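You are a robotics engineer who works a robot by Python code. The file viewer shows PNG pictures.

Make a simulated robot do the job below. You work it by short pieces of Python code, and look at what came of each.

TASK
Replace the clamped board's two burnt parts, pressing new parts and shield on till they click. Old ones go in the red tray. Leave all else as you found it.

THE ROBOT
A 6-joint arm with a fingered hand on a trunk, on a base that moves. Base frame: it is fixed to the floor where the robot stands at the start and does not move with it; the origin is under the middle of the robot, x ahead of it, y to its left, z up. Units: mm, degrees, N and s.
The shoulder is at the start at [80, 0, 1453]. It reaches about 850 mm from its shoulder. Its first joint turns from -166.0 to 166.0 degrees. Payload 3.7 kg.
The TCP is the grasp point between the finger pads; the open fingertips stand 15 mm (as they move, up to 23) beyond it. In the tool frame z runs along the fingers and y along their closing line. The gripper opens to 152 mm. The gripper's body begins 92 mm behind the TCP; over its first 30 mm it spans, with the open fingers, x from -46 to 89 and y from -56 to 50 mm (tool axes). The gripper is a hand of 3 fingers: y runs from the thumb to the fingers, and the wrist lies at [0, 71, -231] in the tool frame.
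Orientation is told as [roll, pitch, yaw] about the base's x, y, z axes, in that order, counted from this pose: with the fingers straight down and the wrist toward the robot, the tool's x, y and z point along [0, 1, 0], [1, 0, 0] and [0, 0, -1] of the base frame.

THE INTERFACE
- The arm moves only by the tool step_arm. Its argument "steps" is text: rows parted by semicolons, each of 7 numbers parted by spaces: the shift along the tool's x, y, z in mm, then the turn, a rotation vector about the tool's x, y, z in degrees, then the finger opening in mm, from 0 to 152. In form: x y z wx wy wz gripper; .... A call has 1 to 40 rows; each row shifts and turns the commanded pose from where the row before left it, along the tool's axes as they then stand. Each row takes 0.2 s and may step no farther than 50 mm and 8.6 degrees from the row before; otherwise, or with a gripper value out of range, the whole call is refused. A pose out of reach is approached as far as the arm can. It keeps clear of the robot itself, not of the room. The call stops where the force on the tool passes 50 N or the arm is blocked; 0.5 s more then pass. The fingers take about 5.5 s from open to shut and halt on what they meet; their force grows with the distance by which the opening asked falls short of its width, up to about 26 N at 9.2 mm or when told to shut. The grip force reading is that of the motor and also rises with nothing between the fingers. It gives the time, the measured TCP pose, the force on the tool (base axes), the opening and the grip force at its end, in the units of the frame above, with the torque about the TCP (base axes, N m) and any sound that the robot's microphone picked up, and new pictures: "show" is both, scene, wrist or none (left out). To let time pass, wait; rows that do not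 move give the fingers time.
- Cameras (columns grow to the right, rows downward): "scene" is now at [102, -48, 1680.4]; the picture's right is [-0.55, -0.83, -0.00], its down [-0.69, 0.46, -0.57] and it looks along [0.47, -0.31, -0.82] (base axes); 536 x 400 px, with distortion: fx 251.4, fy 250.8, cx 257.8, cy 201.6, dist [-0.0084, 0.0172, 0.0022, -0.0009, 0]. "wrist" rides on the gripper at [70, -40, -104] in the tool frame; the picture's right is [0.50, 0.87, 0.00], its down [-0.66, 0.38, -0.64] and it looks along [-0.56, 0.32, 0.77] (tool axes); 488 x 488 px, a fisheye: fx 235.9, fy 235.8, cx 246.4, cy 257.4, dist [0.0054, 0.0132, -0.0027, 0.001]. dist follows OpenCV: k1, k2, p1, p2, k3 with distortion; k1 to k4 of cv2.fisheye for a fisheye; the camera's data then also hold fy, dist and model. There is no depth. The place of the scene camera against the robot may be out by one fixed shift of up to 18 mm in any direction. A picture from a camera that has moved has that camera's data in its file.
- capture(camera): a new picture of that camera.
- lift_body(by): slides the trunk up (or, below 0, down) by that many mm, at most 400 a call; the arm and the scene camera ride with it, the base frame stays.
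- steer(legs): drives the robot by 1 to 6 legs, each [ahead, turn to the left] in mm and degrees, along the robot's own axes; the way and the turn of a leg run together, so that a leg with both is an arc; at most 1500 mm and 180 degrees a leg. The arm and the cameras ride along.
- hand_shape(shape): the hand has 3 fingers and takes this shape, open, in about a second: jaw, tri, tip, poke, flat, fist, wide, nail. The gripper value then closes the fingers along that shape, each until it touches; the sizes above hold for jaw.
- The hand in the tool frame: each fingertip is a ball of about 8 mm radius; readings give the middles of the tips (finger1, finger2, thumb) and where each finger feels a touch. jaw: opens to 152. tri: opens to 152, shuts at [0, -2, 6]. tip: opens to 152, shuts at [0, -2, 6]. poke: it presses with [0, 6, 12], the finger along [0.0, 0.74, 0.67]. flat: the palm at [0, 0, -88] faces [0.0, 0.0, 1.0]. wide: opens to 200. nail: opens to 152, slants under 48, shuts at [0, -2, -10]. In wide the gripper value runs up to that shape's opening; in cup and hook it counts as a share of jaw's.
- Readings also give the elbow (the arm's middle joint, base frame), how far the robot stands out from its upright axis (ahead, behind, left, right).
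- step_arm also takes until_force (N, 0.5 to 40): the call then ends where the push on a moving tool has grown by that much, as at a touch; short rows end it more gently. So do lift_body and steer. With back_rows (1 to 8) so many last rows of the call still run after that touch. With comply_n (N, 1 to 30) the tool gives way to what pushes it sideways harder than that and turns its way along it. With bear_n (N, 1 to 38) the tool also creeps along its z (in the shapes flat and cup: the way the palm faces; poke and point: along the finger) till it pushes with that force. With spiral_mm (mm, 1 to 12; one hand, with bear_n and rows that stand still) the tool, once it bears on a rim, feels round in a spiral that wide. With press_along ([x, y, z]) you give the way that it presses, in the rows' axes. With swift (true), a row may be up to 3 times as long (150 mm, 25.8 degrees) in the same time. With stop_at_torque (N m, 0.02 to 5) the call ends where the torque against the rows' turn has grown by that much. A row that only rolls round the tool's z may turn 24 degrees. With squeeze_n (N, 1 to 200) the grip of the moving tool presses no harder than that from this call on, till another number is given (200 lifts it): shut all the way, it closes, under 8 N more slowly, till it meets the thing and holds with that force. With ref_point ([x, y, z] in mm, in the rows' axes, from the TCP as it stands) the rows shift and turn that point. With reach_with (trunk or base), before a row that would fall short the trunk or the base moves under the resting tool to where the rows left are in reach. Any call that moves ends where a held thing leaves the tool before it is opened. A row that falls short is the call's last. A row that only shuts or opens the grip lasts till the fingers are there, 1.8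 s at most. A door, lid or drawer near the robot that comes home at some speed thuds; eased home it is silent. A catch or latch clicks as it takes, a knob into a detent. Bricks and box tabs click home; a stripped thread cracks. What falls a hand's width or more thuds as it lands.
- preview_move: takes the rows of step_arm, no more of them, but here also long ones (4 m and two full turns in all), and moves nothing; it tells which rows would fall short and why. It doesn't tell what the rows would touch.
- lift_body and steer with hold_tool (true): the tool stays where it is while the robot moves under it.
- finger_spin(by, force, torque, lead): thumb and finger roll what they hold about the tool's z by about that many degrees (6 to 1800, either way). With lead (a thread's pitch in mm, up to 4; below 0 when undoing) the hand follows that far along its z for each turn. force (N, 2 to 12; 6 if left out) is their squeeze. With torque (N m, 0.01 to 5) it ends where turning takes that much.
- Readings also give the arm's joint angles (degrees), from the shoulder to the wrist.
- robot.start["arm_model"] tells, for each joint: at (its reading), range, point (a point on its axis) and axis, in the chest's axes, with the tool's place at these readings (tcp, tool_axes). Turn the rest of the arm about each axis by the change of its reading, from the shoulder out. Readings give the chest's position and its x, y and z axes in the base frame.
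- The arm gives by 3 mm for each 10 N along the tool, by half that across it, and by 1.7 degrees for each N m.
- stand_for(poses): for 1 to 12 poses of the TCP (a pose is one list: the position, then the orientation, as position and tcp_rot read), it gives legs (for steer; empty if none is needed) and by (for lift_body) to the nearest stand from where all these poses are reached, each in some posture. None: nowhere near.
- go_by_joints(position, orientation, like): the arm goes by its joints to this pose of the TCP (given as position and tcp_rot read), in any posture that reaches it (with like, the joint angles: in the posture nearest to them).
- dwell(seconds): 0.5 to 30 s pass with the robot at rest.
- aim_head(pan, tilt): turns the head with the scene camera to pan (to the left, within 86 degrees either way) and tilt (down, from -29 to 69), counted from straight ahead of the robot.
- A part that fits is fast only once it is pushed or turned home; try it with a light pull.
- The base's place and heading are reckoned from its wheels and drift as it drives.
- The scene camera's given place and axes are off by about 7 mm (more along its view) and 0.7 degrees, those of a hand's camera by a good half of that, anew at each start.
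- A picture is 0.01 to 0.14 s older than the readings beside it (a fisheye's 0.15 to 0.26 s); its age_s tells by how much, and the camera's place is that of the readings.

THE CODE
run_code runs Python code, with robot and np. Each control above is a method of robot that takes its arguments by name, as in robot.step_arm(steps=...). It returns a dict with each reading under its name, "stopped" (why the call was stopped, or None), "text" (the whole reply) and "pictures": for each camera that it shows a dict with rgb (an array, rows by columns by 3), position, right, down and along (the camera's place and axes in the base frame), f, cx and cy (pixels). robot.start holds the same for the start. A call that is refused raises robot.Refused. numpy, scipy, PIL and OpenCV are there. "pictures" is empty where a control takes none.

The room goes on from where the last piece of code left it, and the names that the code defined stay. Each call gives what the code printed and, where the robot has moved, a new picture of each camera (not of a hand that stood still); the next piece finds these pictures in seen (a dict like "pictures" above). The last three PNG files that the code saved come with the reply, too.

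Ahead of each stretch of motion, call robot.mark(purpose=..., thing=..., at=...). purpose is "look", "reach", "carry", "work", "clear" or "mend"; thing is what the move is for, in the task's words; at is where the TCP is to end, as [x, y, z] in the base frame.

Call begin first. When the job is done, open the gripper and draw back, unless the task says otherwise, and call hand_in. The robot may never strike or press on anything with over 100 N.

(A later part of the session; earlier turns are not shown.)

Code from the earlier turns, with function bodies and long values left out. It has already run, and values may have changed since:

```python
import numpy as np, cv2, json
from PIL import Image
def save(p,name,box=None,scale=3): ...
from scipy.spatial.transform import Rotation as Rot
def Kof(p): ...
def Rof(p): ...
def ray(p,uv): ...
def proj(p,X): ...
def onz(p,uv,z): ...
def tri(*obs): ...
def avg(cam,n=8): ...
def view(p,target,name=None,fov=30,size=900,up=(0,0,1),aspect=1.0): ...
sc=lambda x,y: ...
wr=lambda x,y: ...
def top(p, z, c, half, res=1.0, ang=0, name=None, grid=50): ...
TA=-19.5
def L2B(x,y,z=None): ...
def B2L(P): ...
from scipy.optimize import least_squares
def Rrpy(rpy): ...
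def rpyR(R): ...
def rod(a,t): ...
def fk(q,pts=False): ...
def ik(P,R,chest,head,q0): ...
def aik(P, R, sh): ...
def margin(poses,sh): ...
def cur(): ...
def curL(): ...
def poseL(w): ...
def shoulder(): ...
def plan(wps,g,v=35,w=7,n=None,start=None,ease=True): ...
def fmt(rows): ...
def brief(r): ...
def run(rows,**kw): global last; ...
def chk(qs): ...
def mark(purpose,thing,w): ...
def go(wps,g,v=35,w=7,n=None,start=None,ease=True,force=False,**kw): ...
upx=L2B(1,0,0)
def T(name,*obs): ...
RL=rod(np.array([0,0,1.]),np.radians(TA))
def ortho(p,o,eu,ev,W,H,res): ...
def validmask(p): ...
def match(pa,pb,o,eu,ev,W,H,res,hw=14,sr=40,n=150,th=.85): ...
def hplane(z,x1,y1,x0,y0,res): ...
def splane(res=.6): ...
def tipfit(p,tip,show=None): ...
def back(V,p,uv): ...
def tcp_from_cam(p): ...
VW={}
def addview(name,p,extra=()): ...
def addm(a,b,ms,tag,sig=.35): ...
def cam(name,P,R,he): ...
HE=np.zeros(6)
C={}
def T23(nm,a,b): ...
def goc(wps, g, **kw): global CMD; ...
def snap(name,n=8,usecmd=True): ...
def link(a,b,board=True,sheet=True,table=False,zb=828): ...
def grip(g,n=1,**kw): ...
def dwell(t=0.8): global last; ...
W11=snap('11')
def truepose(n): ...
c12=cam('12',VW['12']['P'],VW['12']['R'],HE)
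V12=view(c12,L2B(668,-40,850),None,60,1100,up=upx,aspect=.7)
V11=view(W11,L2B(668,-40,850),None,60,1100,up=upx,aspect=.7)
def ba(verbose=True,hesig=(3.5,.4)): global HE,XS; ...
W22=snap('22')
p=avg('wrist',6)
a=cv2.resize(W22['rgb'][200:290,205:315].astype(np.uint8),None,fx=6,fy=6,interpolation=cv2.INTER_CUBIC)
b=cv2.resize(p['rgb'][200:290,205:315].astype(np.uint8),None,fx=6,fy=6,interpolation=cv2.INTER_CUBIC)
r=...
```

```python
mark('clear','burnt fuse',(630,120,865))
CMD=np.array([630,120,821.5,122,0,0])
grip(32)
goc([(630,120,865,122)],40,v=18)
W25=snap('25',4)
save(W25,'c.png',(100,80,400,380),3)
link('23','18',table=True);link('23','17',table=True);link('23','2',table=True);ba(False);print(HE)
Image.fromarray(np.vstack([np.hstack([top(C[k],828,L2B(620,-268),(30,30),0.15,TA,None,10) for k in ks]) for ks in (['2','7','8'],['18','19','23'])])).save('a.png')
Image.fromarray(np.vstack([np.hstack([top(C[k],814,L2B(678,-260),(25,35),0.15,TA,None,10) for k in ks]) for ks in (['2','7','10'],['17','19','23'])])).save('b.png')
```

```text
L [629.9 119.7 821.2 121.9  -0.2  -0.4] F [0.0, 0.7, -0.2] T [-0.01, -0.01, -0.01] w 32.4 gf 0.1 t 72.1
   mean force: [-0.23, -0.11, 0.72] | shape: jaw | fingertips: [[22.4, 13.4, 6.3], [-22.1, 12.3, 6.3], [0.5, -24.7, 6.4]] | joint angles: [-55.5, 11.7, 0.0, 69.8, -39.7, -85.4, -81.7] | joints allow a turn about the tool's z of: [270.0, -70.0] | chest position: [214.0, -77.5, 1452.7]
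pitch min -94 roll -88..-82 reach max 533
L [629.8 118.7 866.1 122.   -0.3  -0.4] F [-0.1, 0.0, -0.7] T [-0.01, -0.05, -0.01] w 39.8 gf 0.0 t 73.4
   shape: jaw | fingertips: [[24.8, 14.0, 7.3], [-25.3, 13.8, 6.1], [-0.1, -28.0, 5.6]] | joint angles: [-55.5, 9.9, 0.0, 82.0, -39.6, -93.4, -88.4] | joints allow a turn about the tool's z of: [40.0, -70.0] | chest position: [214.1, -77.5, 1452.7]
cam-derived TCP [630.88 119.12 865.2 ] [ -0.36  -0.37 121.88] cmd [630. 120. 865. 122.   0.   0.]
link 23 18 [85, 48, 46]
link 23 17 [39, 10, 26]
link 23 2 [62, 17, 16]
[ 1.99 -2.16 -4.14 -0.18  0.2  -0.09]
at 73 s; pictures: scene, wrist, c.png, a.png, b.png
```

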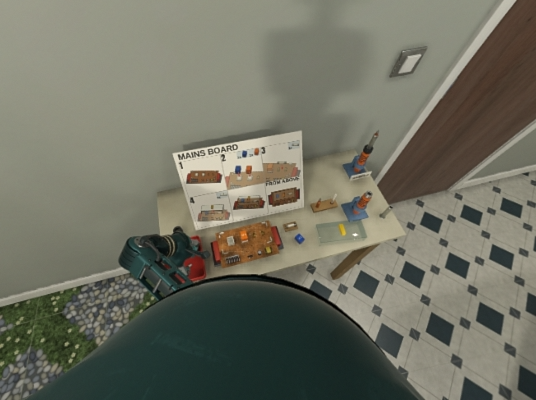

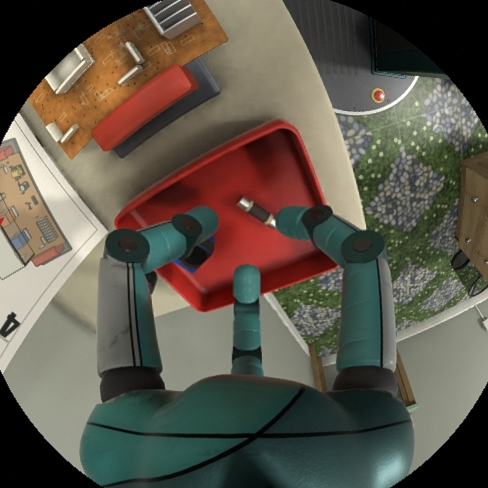

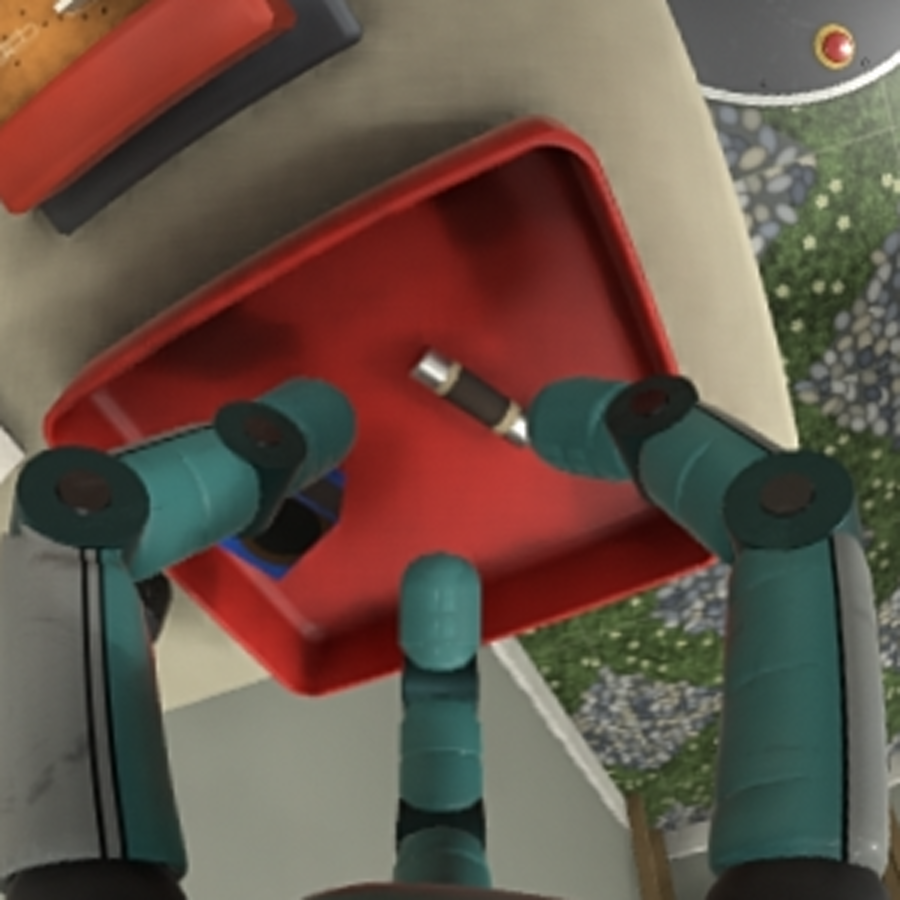

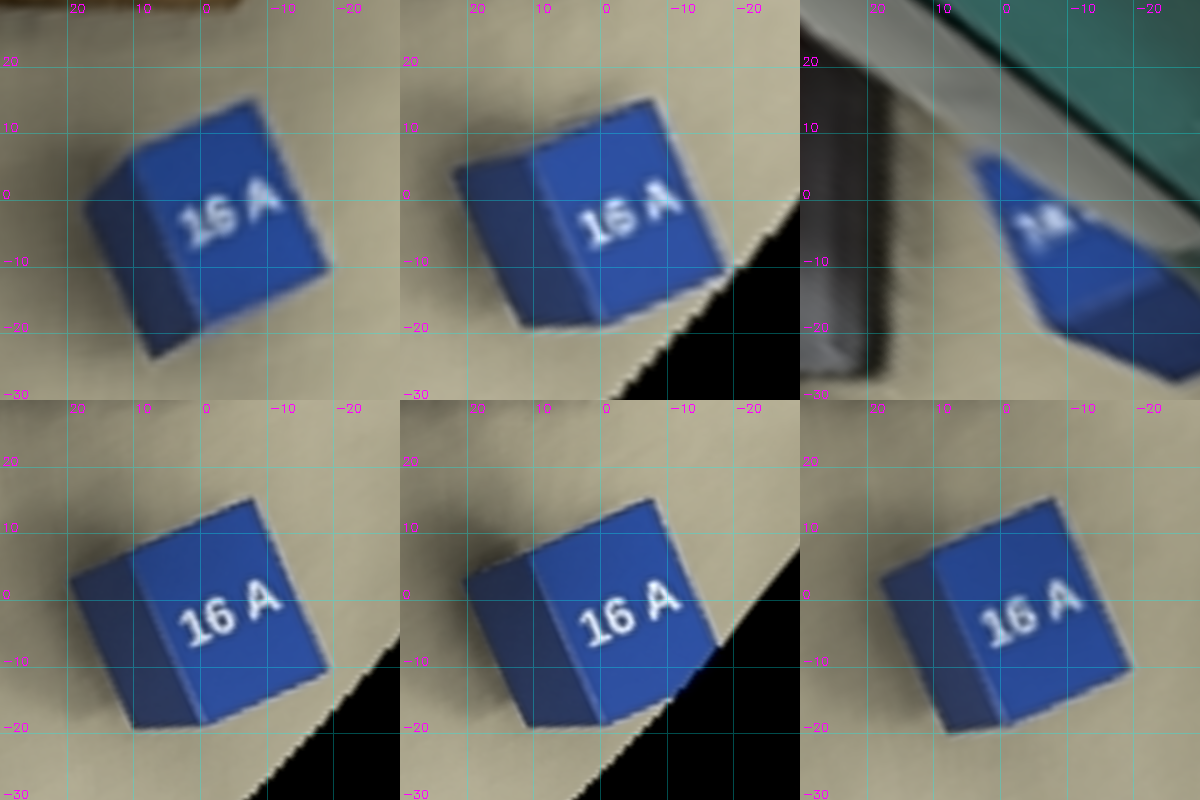

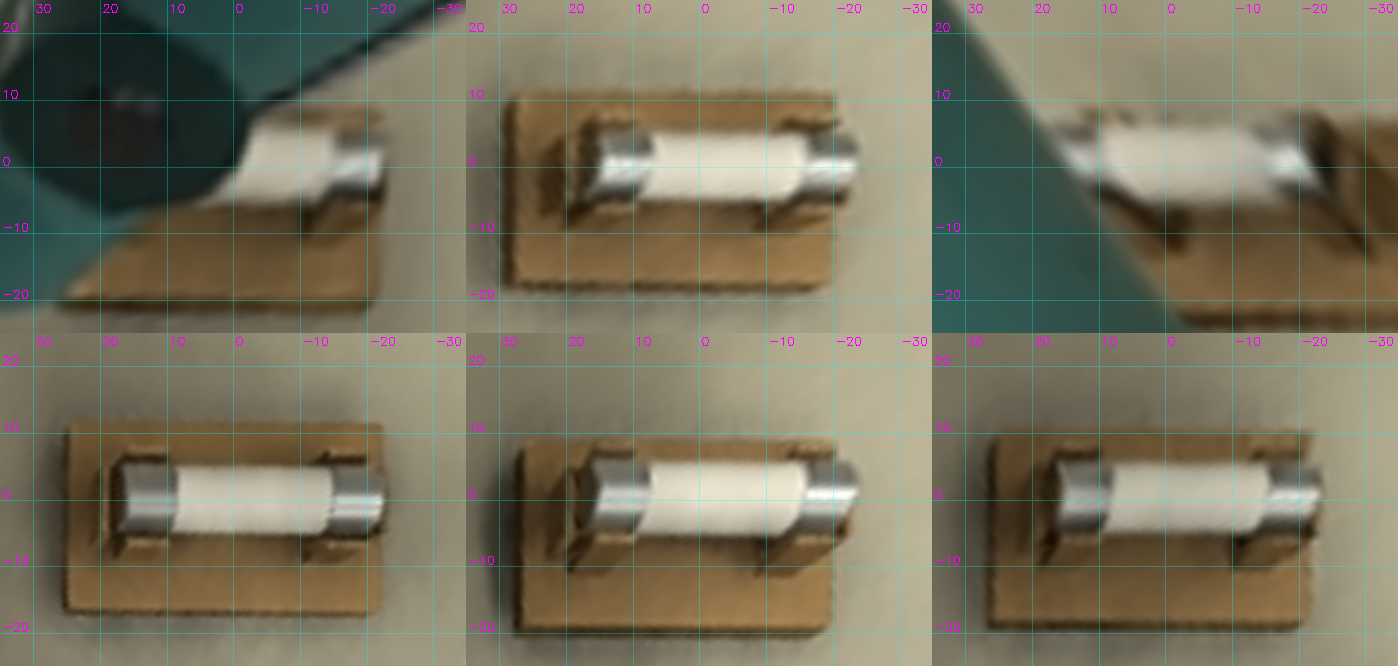

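```python
mark('reach','new relay',(616.3,-267.8,822))
goc([(626,20,880,120),(618,-215,876,114),(616.3,-267.8,850,113.5)],42,v=38)
W26=snap('26')
def linkr(a,b):
    m=match(C[a],C[b],*hplane(829,645,-245,595,-300,.25),hw=12,sr=24,n=25); addm(a,b,m,'r')
    m2=match(C[a],C[b],*hplane(801,705,-185,590,-300,.4),hw=10,sr=14,n=40,th=.92); addm(a,b,m2,'t'); print('linkr',a,b,len(m),len(m2))
for k in ('23','17','2'): link('26',k); linkr('26',k)
ba(False);print(HE,truepose('26'))
Image.fromarray(np.hstack([top(C[k],829,L2B(618.3,-272),(25,22),0.1,TA+23.5,None,5) for k in ['2','18','26']])).save('a.png')
V26=view(C['26'],L2B(640,-268,820),'b.png',70,1100,up=upx,aspect=.7);
```

```text
pitch min -94 roll -137..-90 reach max 500
L [ 614.6 -269.   847.9  113.7   -0.1   -0.5] F [0.0, -0.4, -0.2] T [0.01, -0.02, -0.01] w 41.5 gf 0.1 t 76.5
   shape: jaw | fingertips: [[25.6, 15.5, 6.9], [-25.6, 14.7, 7.2], [0.4, -29.1, 6.0]] | joint angles: [11.5, 6.8, 0.0, 82.4, -25.3, -57.7, -137.7] | joints allow a turn about the tool's z of: [320.0, -20.0] | chest position: [213.8, -77.7, 1452.7]
cam-derived TCP [ 615.94 -269.3   847.65] [ -0.14  -0.55 113.73] cmd [ 616.3 -267.8  850.   113.5    0.     0. ]
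link 26 23 [15, 5]
linkr 26 23 5 9
link 26 17 [14, 0]
linkr 26 17 0 8
link 26 2 [18, 2]
linkr 26 2 11 7
[ 2.01 -2.27 -4.12 -0.23  0.19 -0.04] [ 616.51 -267.85  849.11  113.75   -0.02   -0.39]
at 76 s; pictures: scene, wrist, a.png, b.png
```

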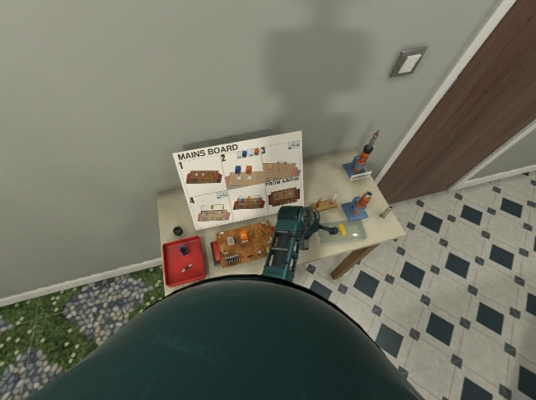

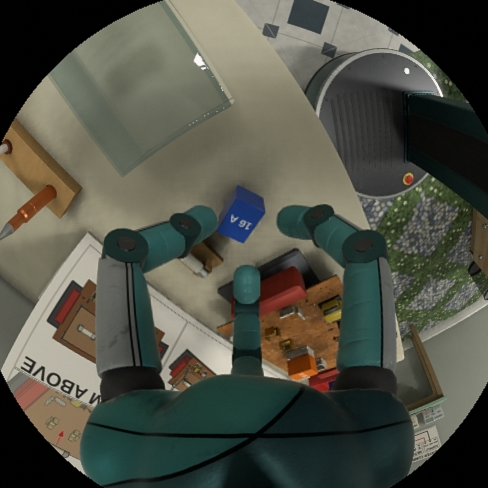

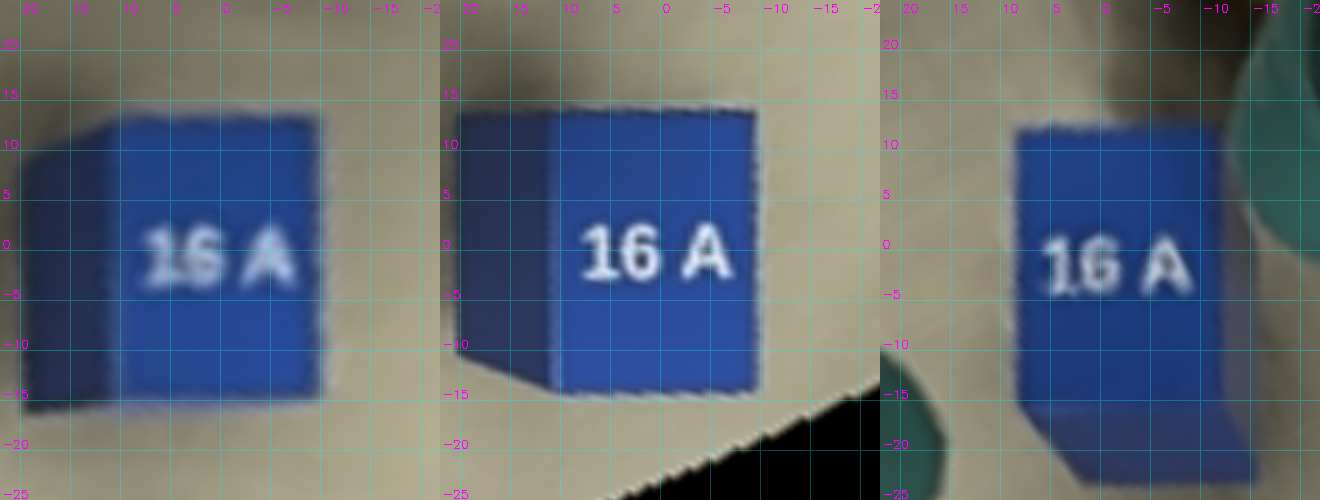

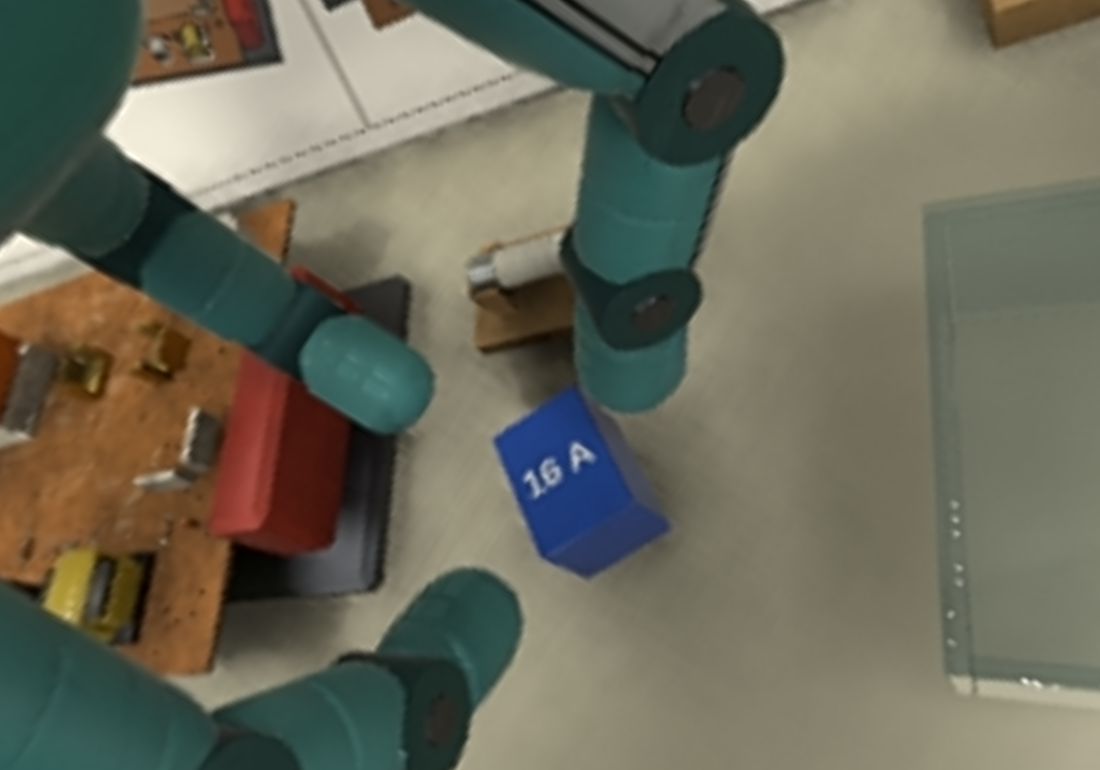

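```python
goc([(615.5,-268.8,820,113.4)],40,v=8,until_force=4)
W27=snap('27')
def toolcam(p): return cam(p,np.zeros(3),np.eye(3),HE)
def tview(p,name=None,tgt=(0,-5,0),fov=36,size=900):
    return view(toolcam(p),tgt,name,fov,size,up=(-1,0,0),aspect=.85)
def wire(V,pts,edges,col=(255,255,0)):
    u=proj(V,pts)
    for a,b in edges: cv2.line(V['rgb'],tuple(u[a].round().astype(int).tolist()),tuple(u[b].round().astype(int).tolist()),col,1,cv2.LINE_AA)
RB=np.array([[-14,10,0],[-14,-10,0],[14,-10,0],[14,10,0],[-14,10,22],[-14,-10,22],[14,-10,22],[14,10,22.]]) # tool-like axes, origin top centre
RE=[(0,1),(1,2),(2,3),(3,0),(2,6),(3,7),(6,7),(1,5),(5,6)]
V=tview(W27,tgt=(0,-5,0)); wire(V,RB+[0,-5,-7],RE); Image.fromarray(V['rgb']).save('a.png')
```

```text
pitch min -57 roll -137..-133 reach max 523
L [ 613.8 -268.8  818.4  113.2    0.    -0.4] F [-1.3, 0.0, -0.8] T [0.0, 0.03, 0.0] w 39.7 gf 0.0 t 78.3
   shape: jaw | fingertips: [[24.9, 14.1, 7.6], [-24.8, 13.6, 6.4], [-0.1, -27.7, 5.6]] | joint angles: [11.6, 7.8, 0.0, 74.4, -27.8, -51.6, -133.3] | joints allow a turn about the tool's z of: [110.0, -20.0] | chest position: [213.9, -77.6, 1452.7]
cam-derived TCP [ 614.86 -269.86  818.51] [ -0.06  -0.46 113.22] cmd [ 615.5 -268.8  820.   113.4    0.     0. ]
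at 78 s; pictures: scene, wrist, a.png
```

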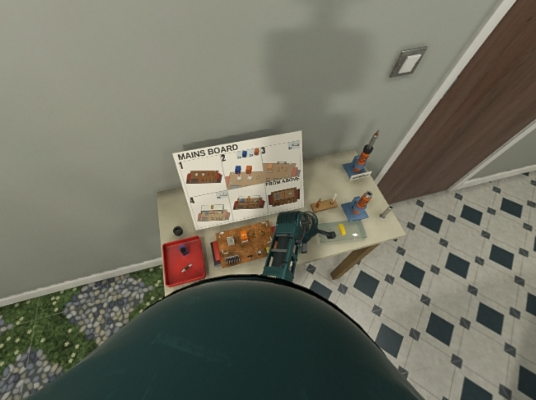

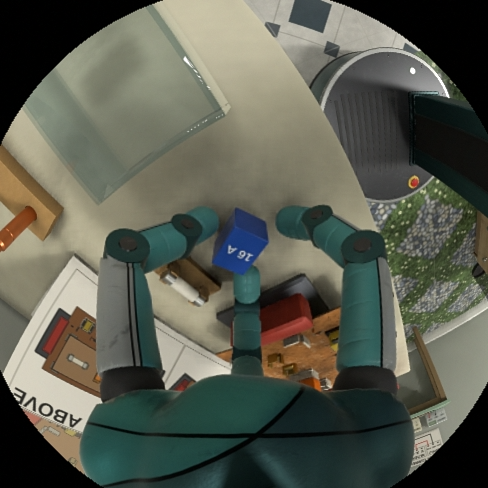

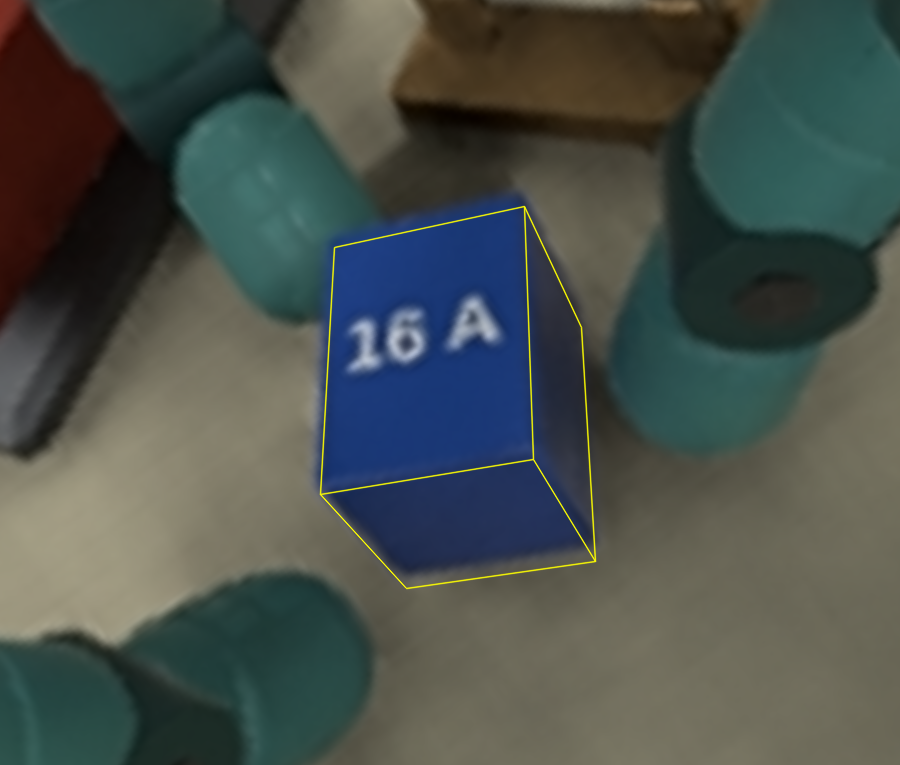

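```python
grip(0,3,squeeze_n=20)
W28=snap('28')
V=tview(W28,tgt=(0,-5,0)); wire(V,RB*[1,1,21/22]+[-1.3,-4.7,-7],RE); Image.fromarray(V['rgb']).save('a.png')
```

```text
L [ 613.9 -268.9  818.5  113.2    0.1   -0.4] F [0.1, 0.3, -0.4] T [0.0, 0.02, 0.02] w 24.7 gf 13.5 t 80.2
   mean force: [0.12, -0.21, 0.15] | shape: jaw | fingertips: [[14.8, 9.1, 4.8], [-13.1, 7.9, 4.2], [-0.3, -19.8, 6.1]] | touch: [[11.6, 3.6, 4.9], [-8.0, 5.0, 4.2], [2.1, -15.6, 5.3]] | joint angles: [11.5, 7.8, 0.0, 74.4, -27.9, -51.6, -133.3] | joints allow a turn about the tool's z of: [110.0, -20.0] | chest position: [214.0, -77.7, 1452.7]
cam-derived TCP [ 614.92 -269.85  818.57] [ -0.04  -0.45 113.22] cmd [ 615.5 -268.8  820.   113.4    0.     0. ]
at 80 s; pictures: scene, wrist, a.png
```

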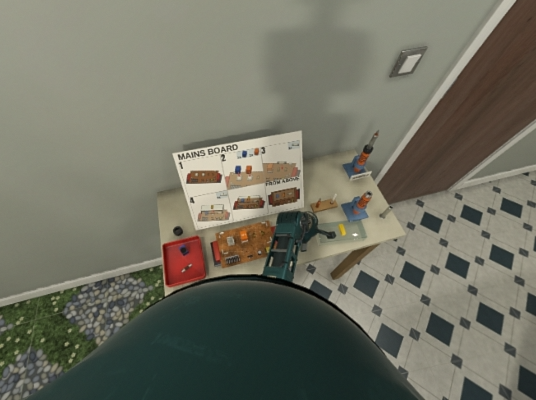

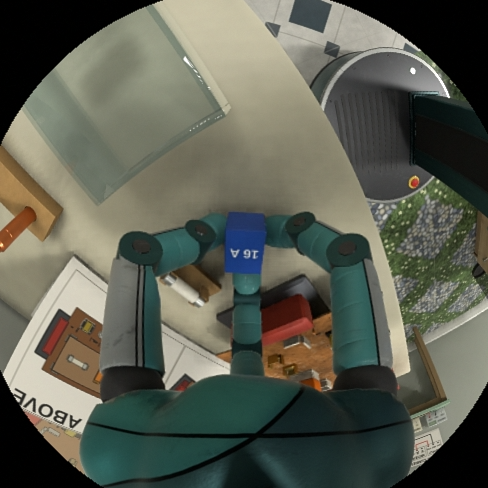

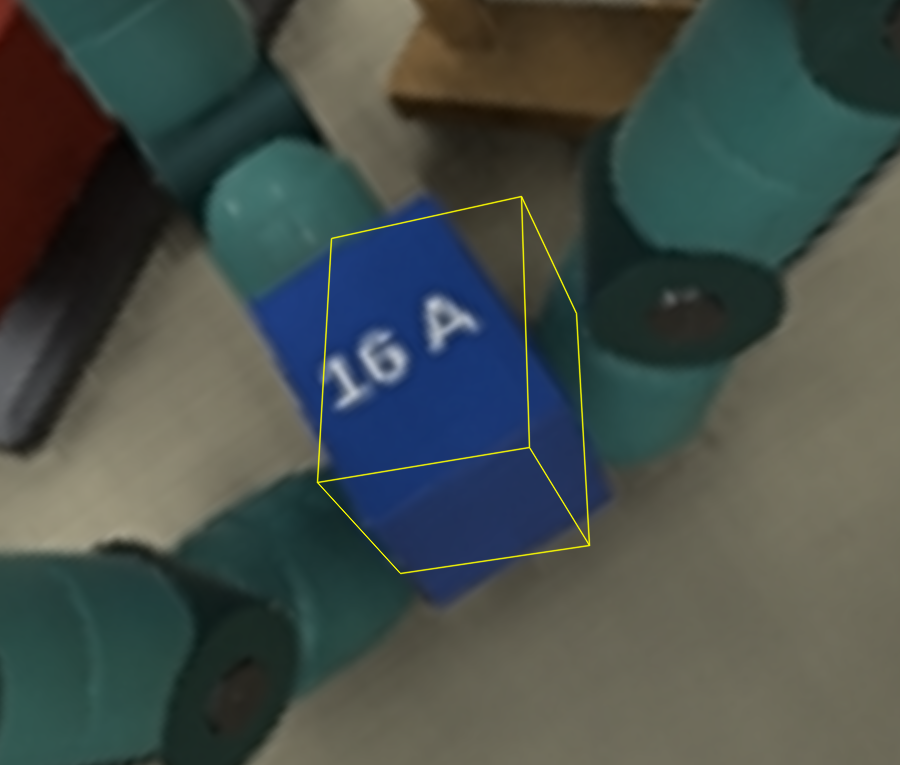

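```python
def edgefit(p,c,pts,edges,x0,prior,chan,search=1.2,iters=4,verbose=True):
    # pose x=(tx,ty,tz,rx,ry,rz) of model in the frame of camera dict c; edges: (a,b,t0,t1)
    img=chan(np.array(p['rgb'],np.float32)).astype(np.float32); x=np.array(x0,float); x0=x.copy()
    tf=lambda x,P: P@Rot.from_rotvec(x[3:],degrees=True).as_matrix().T+x[:3]
    S=[];D=[]
    for a,b,t0,t1 in edges:
        for t in np.linspace(t0,t1,max(3,int(np.linalg.norm(pts[a]-pts[b])*(t1-t0)))): S.append(pts[a]+(pts[b]-pts[a])*t); D.append((pts[b]-pts[a])/np.linalg.norm(pts[b]-pts[a]))
    S=np.array(S);D=np.array(D)
    for it in range(iters):
        u=proj(c,tf(x,S)); t=proj(c,tf(x,S+D*.5))-u; t/=np.linalg.norm(t,axis=1)[:,None]; n=np.c_[-t[:,1],t[:,0]]
        ss=np.arange(-3.,3.01,.1)*(search if it==0 else 1)
        m=(u[:,None]+n[:,None]*ss[None,:,None]).astype(np.float32)
        pr=cv2.remap(img,m[...,0],m[...,1],cv2.INTER_CUBIC); g=np.abs(np.gradient(pr,axis=1)); g=np.maximum(g-.4*g.max(1)[:,None],0)
        tg=u+n*((g*ss).sum(1)/g.sum(1))[:,None]
        o=least_squares(lambda x:np.r_[((proj(c,tf(x,S))-tg)*n).sum(1)/.6,(x-x0)/prior],x,loss='soft_l1'); x=o.x
    if verbose: print('fit',x,'rms px',(np.sqrt(np.mean(o.fun[:-6]**2))*.6).round(2))
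    return x,tf(x,pts)
RB=RB*[1,1,21/22]
blue=lambda im: im[...,2]-im[...,1]*.6-im[...,0]*.4
x27,_=edgefit(W27,toolcam(W27),RB,[(0,1,.1,.9),(3,0,.1,.9),(3,7,.15,.85),(6,7,.1,.9),(5,6,.1,.9),(1,5,.15,.85)],[-1.3,-4.7,-7,0,0,0],np.array([5,5,.3,.3,.3,5]),blue)
E28=[(0,1,.1,.9),(3,0,.1,.9),(1,2,.1,.9),(3,7,.15,.85),(6,7,.1,.9),(2,6,.15,.85)]
V=tview(W28,tgt=(0,-5,0))
Pc=onz(V,[(250,303),(425,192),(557,395),(371,527)],-7); print(Pc,Pc.mean(0))
x28,pp=edgefit(W28,toolcam(W28),RB,E28,[*Pc.mean(0),0,0,-28],np.array([5,5,.5,3,3,5]),blue)
wire(V,pp,RE); Image.fromarray(V['rgb']).save('a.png')
cs=[T(nm,(C['12'],back(V12,c12,a)),(C['11'],back(V11,W11,b))) for nm,a,b in [('FL',(447,274),(462,284)),('FR',(579,262),(569,278)),('NR',(581,438),(570,423)),('NL',(432,449),(451,428))]]
print(np.mean(cs,0))
for z in (850,870,890): print(aik(*poseL((669,-35,z,62)),shoulder()))
```

```text
fit [-0.36 -4.99 -8.39  1.46 -0.02 -0.18] rms px 0.38
[[ -9.19  13.9   -7.  ]
 [-18.52  -4.76  -7.  ]
 [  7.98 -17.38  -7.  ]
 [ 18.07  -0.11  -7.  ]] [-0.42 -2.09 -7.  ]
fit [  4.34  -4.69 -11.82  -2.77  -8.32 -26.28] rms px 0.28
FL [682.8 -27.6 862.3] [array([0.3, 0. ]), array([-0.3, -0. ])]
FR [684.  -46.4 858.7] [array([-0., -0.]), array([0., 0.])]
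NR [655.  -46.5 859.7] [array([-0.3, -0. ]), array([0.2, 0. ])]
NL [655.5 -26.3 860.4] [array([ 0.4, -0.1]), array([-0.3,  0. ])]
[669.32 -36.71 860.27]
[  11.41   19.48   64.54  -32.95 -107.27  -57.31  548.89]
[  11.41   18.68   70.21  -33.89 -111.34  -60.15  535.53]
[  11.41   18.24   75.25  -35.   -115.13  -62.99  522.6 ]
at 80 s; pictures: a.png
```

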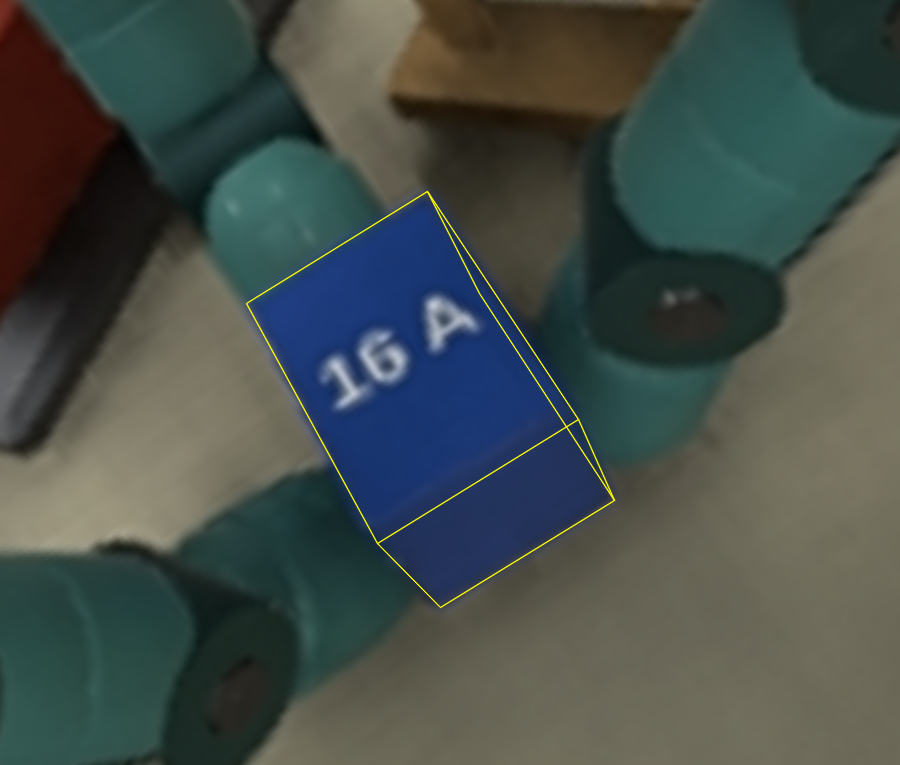

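```python
from scipy.ndimage import map_coordinates
def tf(x,P): return P@Rot.from_rotvec(x[3:],degrees=True).as_matrix().T+x[:3]
def samp(img,u): return map_coordinates(img,[u[:,1],u[:,0]],order=3,mode='nearest')
def textfit(p,x0):
    # image-space points of a few text anchor points, by photometric alignment against W27
    gx,gy=np.meshgrid(np.arange(-5,5.1,.25),np.arange(-8.5,8.6,.25)); G=np.c_[gx.ravel(),gy.ravel(),0*gx.ravel()]
    ref=samp(W27['rgb'].mean(2),proj(toolcam(W27),tf(x27,G))); ref=(ref-ref.mean())/ref.std(); im=p['rgb'].mean(2); c=toolcam(p)
    def f(x):
        a=samp(im,proj(c,tf(x,G))); return np.r_[((a-a.mean())/a.std()-ref)*2,(x-x0)/[5,5,5,5,5,5]]
    o=least_squares(f,x0); return o.x,proj(c,tf(o.x,TXT))
TXT=np.array([[0,7,0],[0,-7,0.]])
def edgepts(p,c,x,pts,edges,img,wd=2.5):
    S=[];D=[]
    for a,b,t0,t1 in edges:
        for t in np.linspace(t0,t1,6): S.append(pts[a]+(pts[b]-pts[a])*t); D.append((pts[b]-pts[a])/np.linalg.norm(pts[b]-pts[a]))
    S=np.array(S);D=np.array(D)
    u=proj(c,tf(x,S)); t=proj(c,tf(x,S+D*.5))-u; t/=np.linalg.norm(t,axis=1)[:,None]; n=np.c_[-t[:,1],t[:,0]]
    n*=np.sign(((u-proj(c,tf(x,pts.mean(0))))*n).sum(1))[:,None]
    ss=np.arange(-wd,wd+.01,.1); pr=0
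    for k in (-1.5,-.5,.5,1.5):
        m=(u[:,None]+k*t[:,None]+n[:,None]*ss[None,:,None]); pr=pr+samp(img,m.reshape(-1,2)).reshape(len(S),-1)
    g=np.abs(np.gradient(pr,axis=1)); g=np.maximum(g-.4*g.max(1)[:,None],0)
    return S,u+n*((g*ss).sum(1)/g.sum(1))[:,None],n
def boxfit(p,x0,prior,edges,text=None,dil=None,pts=None):
    pts=RB if pts is None else pts
    c=toolcam(p); x0=np.array(x0,float); x=np.r_[x0,0 if dil is None else dil]; img=blue(np.array(p['rgb'],float))
    for it in range(4):
        S,tg,n=edgepts(p,c,x[:6],pts,edges,img)
        def f(x):
            r=[(((proj(c,tf(x[:6],S))-tg)*n).sum(1)+x[6])/.5,(x[:6]-x0)/prior]
            if dil is not None: r.append([(x[6]-dil)/.3])
            if text is not None: r.append(((proj(c,tf(x[:6],TXT))-text)/.12).ravel())
            return np.concatenate(r)
        o=least_squares(f,x); x=o.x
    print('fit',x,'rms',(np.sqrt(np.mean(o.fun[:len(S)]**2))*.5).round(2)); return x[:6],x[6]
E27=[(0,1,.15,.85),(3,0,.1,.9),(3,7,.2,.8),(6,7,.15,.85),(5,6,.1,.9),(1,5,.2,.8)]
for h in (20,21,22): boxfit(W27,[-1.3,-4.7,-7.3,0,0,0],np.array([5,5,.2,.2,.2,5]),E27,pts=RB*[1,1,h/21])
x27,dil=boxfit(W27,[-1.3,-4.7,-7.3,0,0,0],np.array([5,5,.2,.2,.2,5]),E27)
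xt,ut=textfit(W28,np.array([-.4,-2.1,-7,0,0,-28.]));print(xt)
x28,_=boxfit(W28,[-.4,-2.1,-7.8,0,0,-28],np.array([5,5,.8,4,4,5]),E28,ut,dil)
V=tview(W28,tgt=(0,-5,0),fov=24,size=640);wire(V,tf(x28,RB),RE);V_=tview(W27,tgt=(0,-5,0),fov=24,size=640);wire(V_,tf(x27,RB),RE)
Image.fromarray(np.hstack([V_['rgb'],V['rgb']])).save('a.png')
```

```text
fit [-0.86 -4.93 -7.29  0.13  0.02 -1.43  0.58] rms 0.44
fit [-1.1  -4.82 -7.29  0.14 -0.01 -0.81  0.41] rms 0.38
fit [-1.33 -4.71 -7.28  0.16 -0.05 -0.23  0.24] rms 0.38
fit [-1.1  -4.82 -7.29  0.14 -0.01 -0.81  0.41] rms 0.38
[  1.93  -3.51  -9.89  -0.14  -2.08 -24.75]
fit [  1.28  -3.13  -8.96  -1.79  -3.04 -26.1    0.65] rms 0.29
at 80 s; pictures: a.png
```

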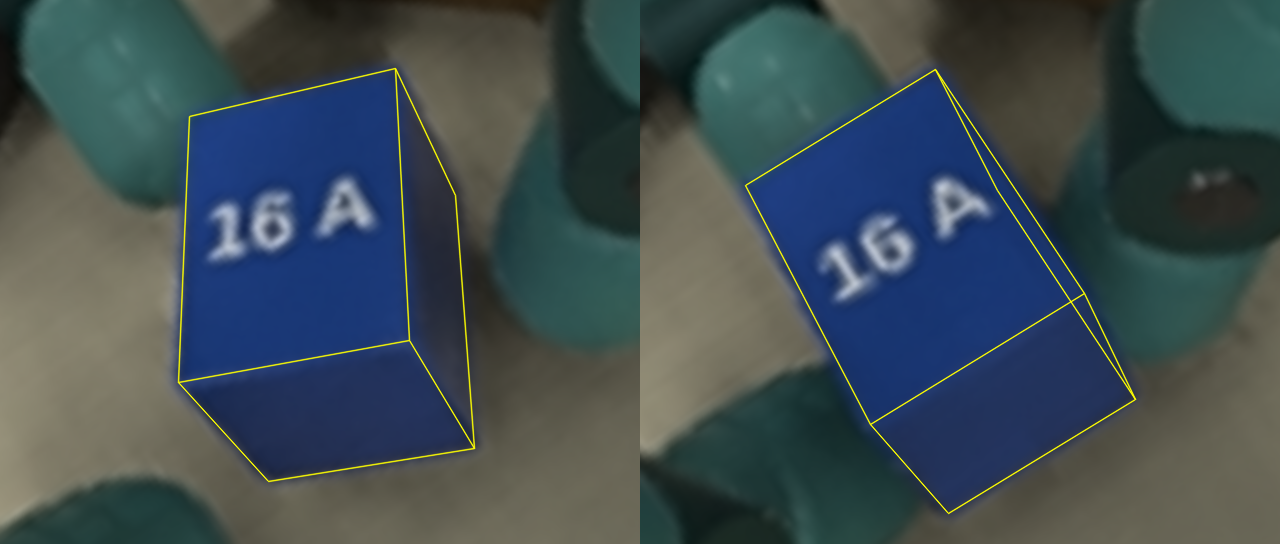

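```python
pb=tf(x28,np.array([0,0,30.])); print(pb)
off=RL.T@poseL((0,0,0,64))[1]@pb; print(off)
tx,ty=669.3-off[0],-36.7-off[1]; print(tx,ty)
mark('carry','new relay',(tx,ty,852))
goc([(615.5,-268.8,842,113.4),(620,-235,876,106),(640,-80,881,72),(tx,ty,877,64),(tx,ty,868,64)],0,v=24,w=6)
W29=snap('29')
for k in ('14','11','2','12'): link('29',k)
ba(False);print(HE,truepose('29'))
xt,ut=textfit(W29,x28);print(xt)
x29,_=boxfit(W29,x28,np.array([5,5,.8,4,4,5]),E28,ut,dil)
V=tview(W29,tgt=(0,-2,10),fov=36,size=1000);wire(V,tf(x29,RB),RE);Image.fromarray(V['rgb']).save('a.png')
Image.fromarray(np.hstack([top(C[k],839,L2B(669.3,-36.7),(25,20),0.1,TA,None,5) for k in ['14','17','29']])).save('b.png')
```

```text
[-0.04 -1.87 20.99]
[ -0.78  -1.7  -20.99]
670.0821099635687 -35.001077746914866
pitch min -112 roll -136..-62 reach max 536
L [669.  -36.  866.8  63.9   0.1  -0.3] F [-0.1, 0.0, -0.9] T [0.0, -0.03, 0.01] w 25.3 gf 14.0 t 83.7
   shape: jaw | fingertips: [[14.8, 9.1, 4.8], [-14.3, 8.0, 4.8], [-0.3, -19.0, 5.0]] | touch: [[12.4, 4.0, 5.1], [-7.5, 5.1, 4.0], [2.1, -13.9, 5.4]] | joint angles: [-28.1, 18.6, 0.0, 69.7, -34.1, -109.7, -61.7] | joints allow a turn about the tool's z of: [10.0, -110.0] | chest position: [213.9, -77.7, 1452.7]
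cam-derived TCP [669.93 -35.36 868.03] [ 0.15 -0.3  63.93] cmd [670.08 -35.   868.    64.     0.     0.  ]
link 29 14 [69, 14]
link 29 11 [74, 19]
link 29 2 [20, 1]
link 29 12 [59, 10]
[ 2.43 -2.49 -4.39 -0.3   0.17 -0.08] [669.56 -34.81 867.94  63.97   0.18   0.01]
[  1.57  -2.84  -9.91   0.43  -0.59 -26.04]
fit [  1.26  -2.65  -9.47  -0.73  -1.21 -26.3    0.67] rms 0.23
at 84 s; pictures: scene, wrist, a.png, b.png
```

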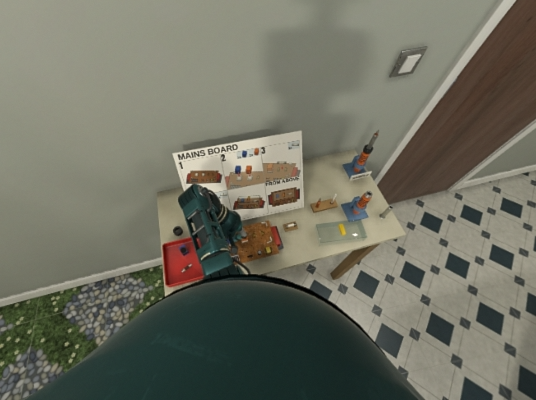

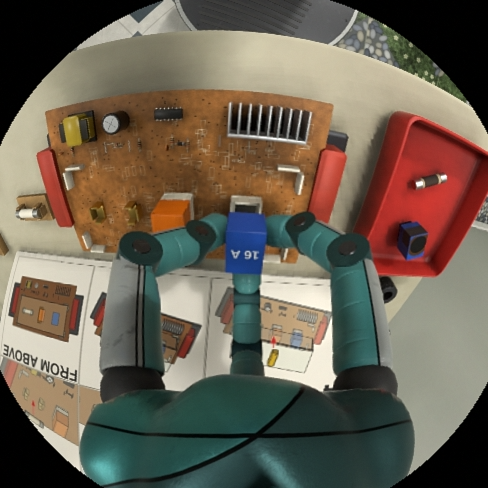

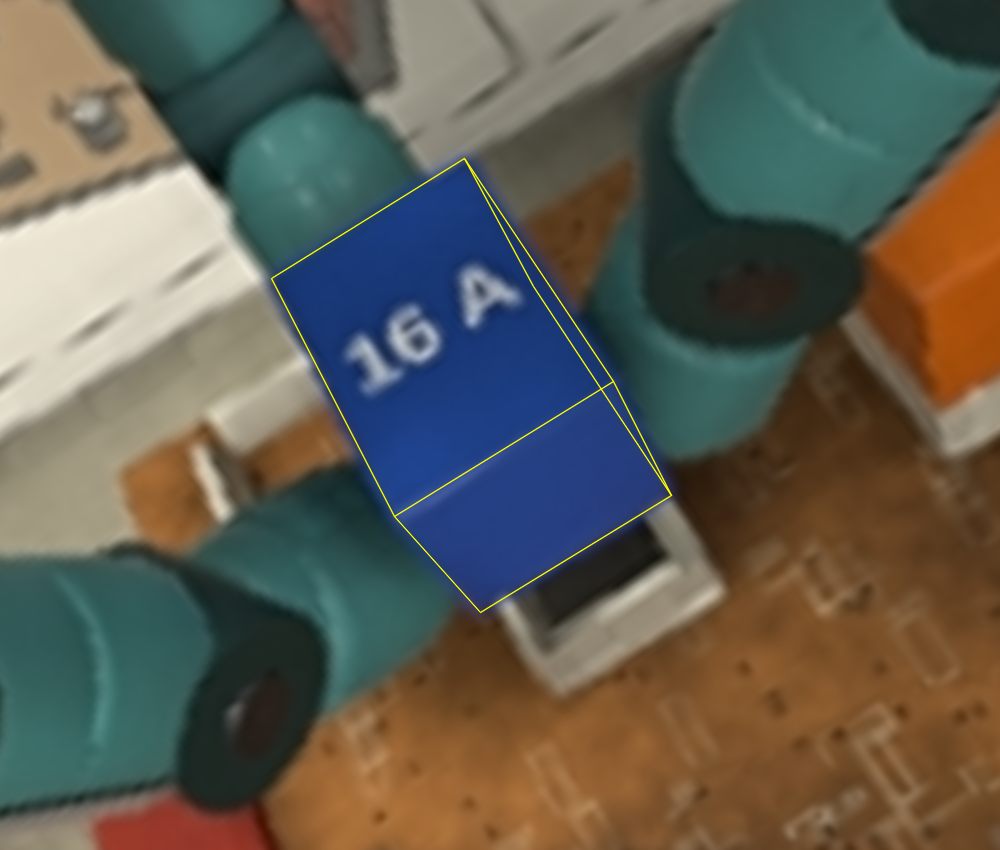

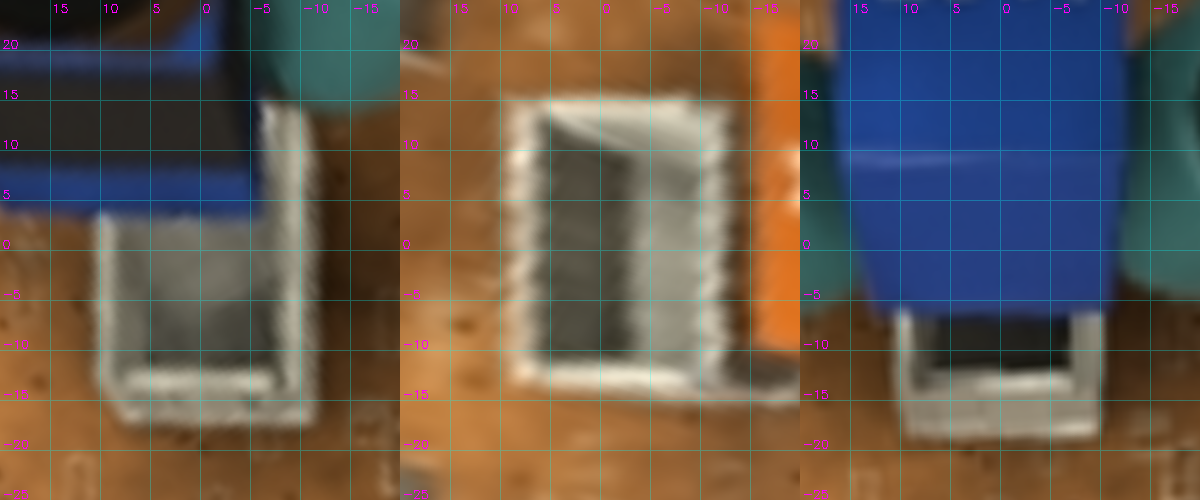

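```python
P,R=VW['29']['pose']; b=B2L(P+R@tf(x29,np.array([0,0,30.]))); t_=B2L(P+R@x29[:3]); print(b,t_)
cs=[T(nm,(C['12'],back(V12,c12,a)),(C['11'],back(V11,W11,b_))) for nm,a,b_ in [('FL',(447,274),(462,284)),('FR',(579,262),(569,278)),('NR',(581,438),(570,423)),('NL',(432,449),(451,428))]]
old=np.mean(cs,0);print(old)
d=np.array([(old[0]+670.3)/2,(old[1]-36.6)/2])-b[:2]; print(d)
tx,ty=CMD[0]+d[0],CMD[1]+d[1]
mark('work','new relay',(tx,ty,850))
goc([(tx,ty,863,63.7),(tx,ty,848,63.7)],0,v=2.5,until_force=5)
W30=snap('30',usecmd=False)
V=tview(W30,tgt=(0,-2,10),fov=36,size=1000);wire(V,tf(x29,RB),RE);Image.fromarray(V['rgb']).save('a.png')
```

```text
[667.89 -36.38 847.42] [667.29 -36.65 877.42]
FL [682.3 -28.  863. ] [array([0.3, 0. ]), array([-0.3, -0. ])]
FR [683.5 -46.8 859.4] [array([-0., -0.]), array([0., 0.])]
NR [654.6 -46.9 860.4] [array([-0.3, -0. ]), array([0.2, 0. ])]
NL [655.1 -26.8 861.1] [array([ 0.4, -0.1]), array([-0.3,  0. ])]
[668.88 -37.1  860.98]
[ 1.7  -0.47]
pitch min -110 roll -61..-58 reach max 551
L [672.5 -36.2 847.5  63.5   0.2  -0.3] F [2.6, -2.1, 1.5] T [0.01, 0.01, -0.01] w 26.0 gf 19.2 t 86.4
   shape: jaw | fingertips: [[15.2, 9.7, 4.3], [-13.0, 8.1, 3.9], [-0.3, -19.0, 5.0]] | touch: [[13.4, 4.0, 4.8], [-7.3, 4.5, 3.9], [1.7, -14.2, 4.8]] | joint angles: [-27.9, 20.1, 0.0, 63.2, -33.1, -105.7, -58.4] | joints allow a turn about the tool's z of: [30.0, -110.0] | chest position: [214.5, -77.9, 1452.7] | heard: snap
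cam-derived TCP [673.47 -34.84 847.74] [ 0.12 -0.25 63.49] cmd [671.78 -35.47 848.    63.7    0.     0.  ]
at 86 s; pictures: scene, wrist, a.png
```

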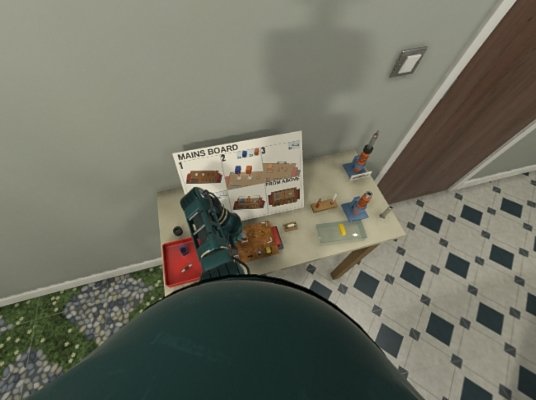

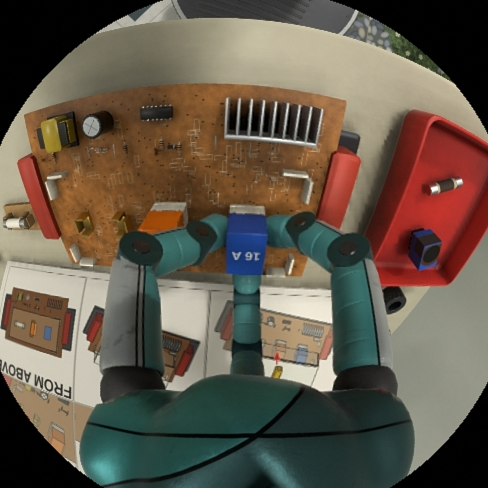

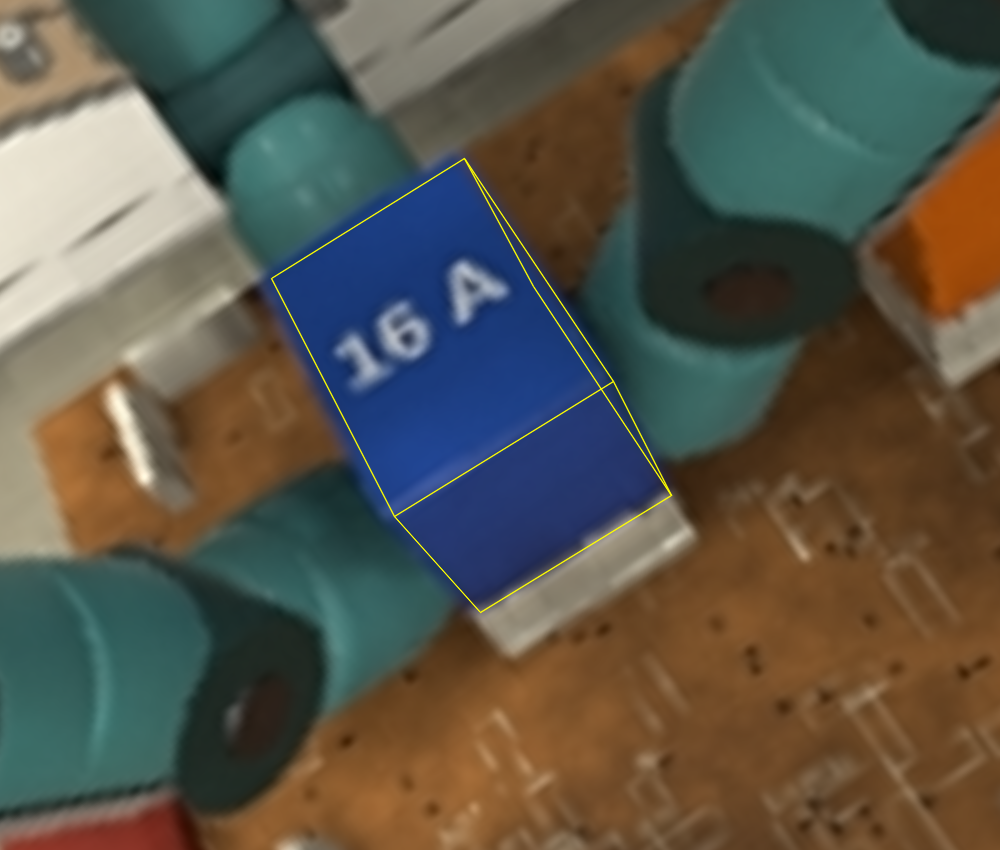

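```python
run([[0,0,1,0,0,0,0],[0,0,1,0,0,0,0],[0]*7,[0]*7,[0]*7])
W31=snap('31',usecmd=False)
for k in ('29','12'): link('31',k)
ba(False);print(truepose('31'))
xt,ut=textfit(W31,x29);x31,_=boxfit(W31,x29,np.array([5,5,2,4,4,5]),E28,ut,dil)
P,R=VW['31']['pose'];print(B2L(P+R@x31[:3]))
V31=view(C['31'],L2B(665,-58,845),'a.png',50,1100,up=upx,aspect=.7);
```

```text
L [672.6 -36.2 847.5  63.4   0.1  -0.2] F [2.0, -0.7, 5.3] T [-0.04, 0.02, -0.05] w 25.8 gf 20.0 t 87.9
   mean force: [1.83, -0.65, 5.23] | shape: jaw | fingertips: [[15.2, 9.7, 4.3], [-13.0, 8.1, 3.9], [-0.3, -19.0, 5.0]] | touch: [[13.0, 4.3, 4.1], [-7.8, 4.7, 4.1], [2.2, -13.9, 4.6]] | joint angles: [-27.9, 20.3, 0.0, 62.8, -33.1, -105.5, -58.3] | joints allow a turn about the tool's z of: [40.0, -110.0] | chest position: [213.7, -77.5, 1452.7]
cam-derived TCP [673.58 -34.8  847.57] [ 0.08 -0.23 63.48] cmd [671.78 -35.47 848.    63.7    0.     0.  ]
link 31 29 [94, 69]
link 31 12 [61, 15]
[673.   -35.2  847.86  63.53   0.19  -0.19]
fit [  1.29  -1.97 -10.6    0.33  -0.2  -26.49   0.65] rms 0.29
[670.99 -36.44 858.46]
at 88 s; pictures: scene, wrist, a.png
```

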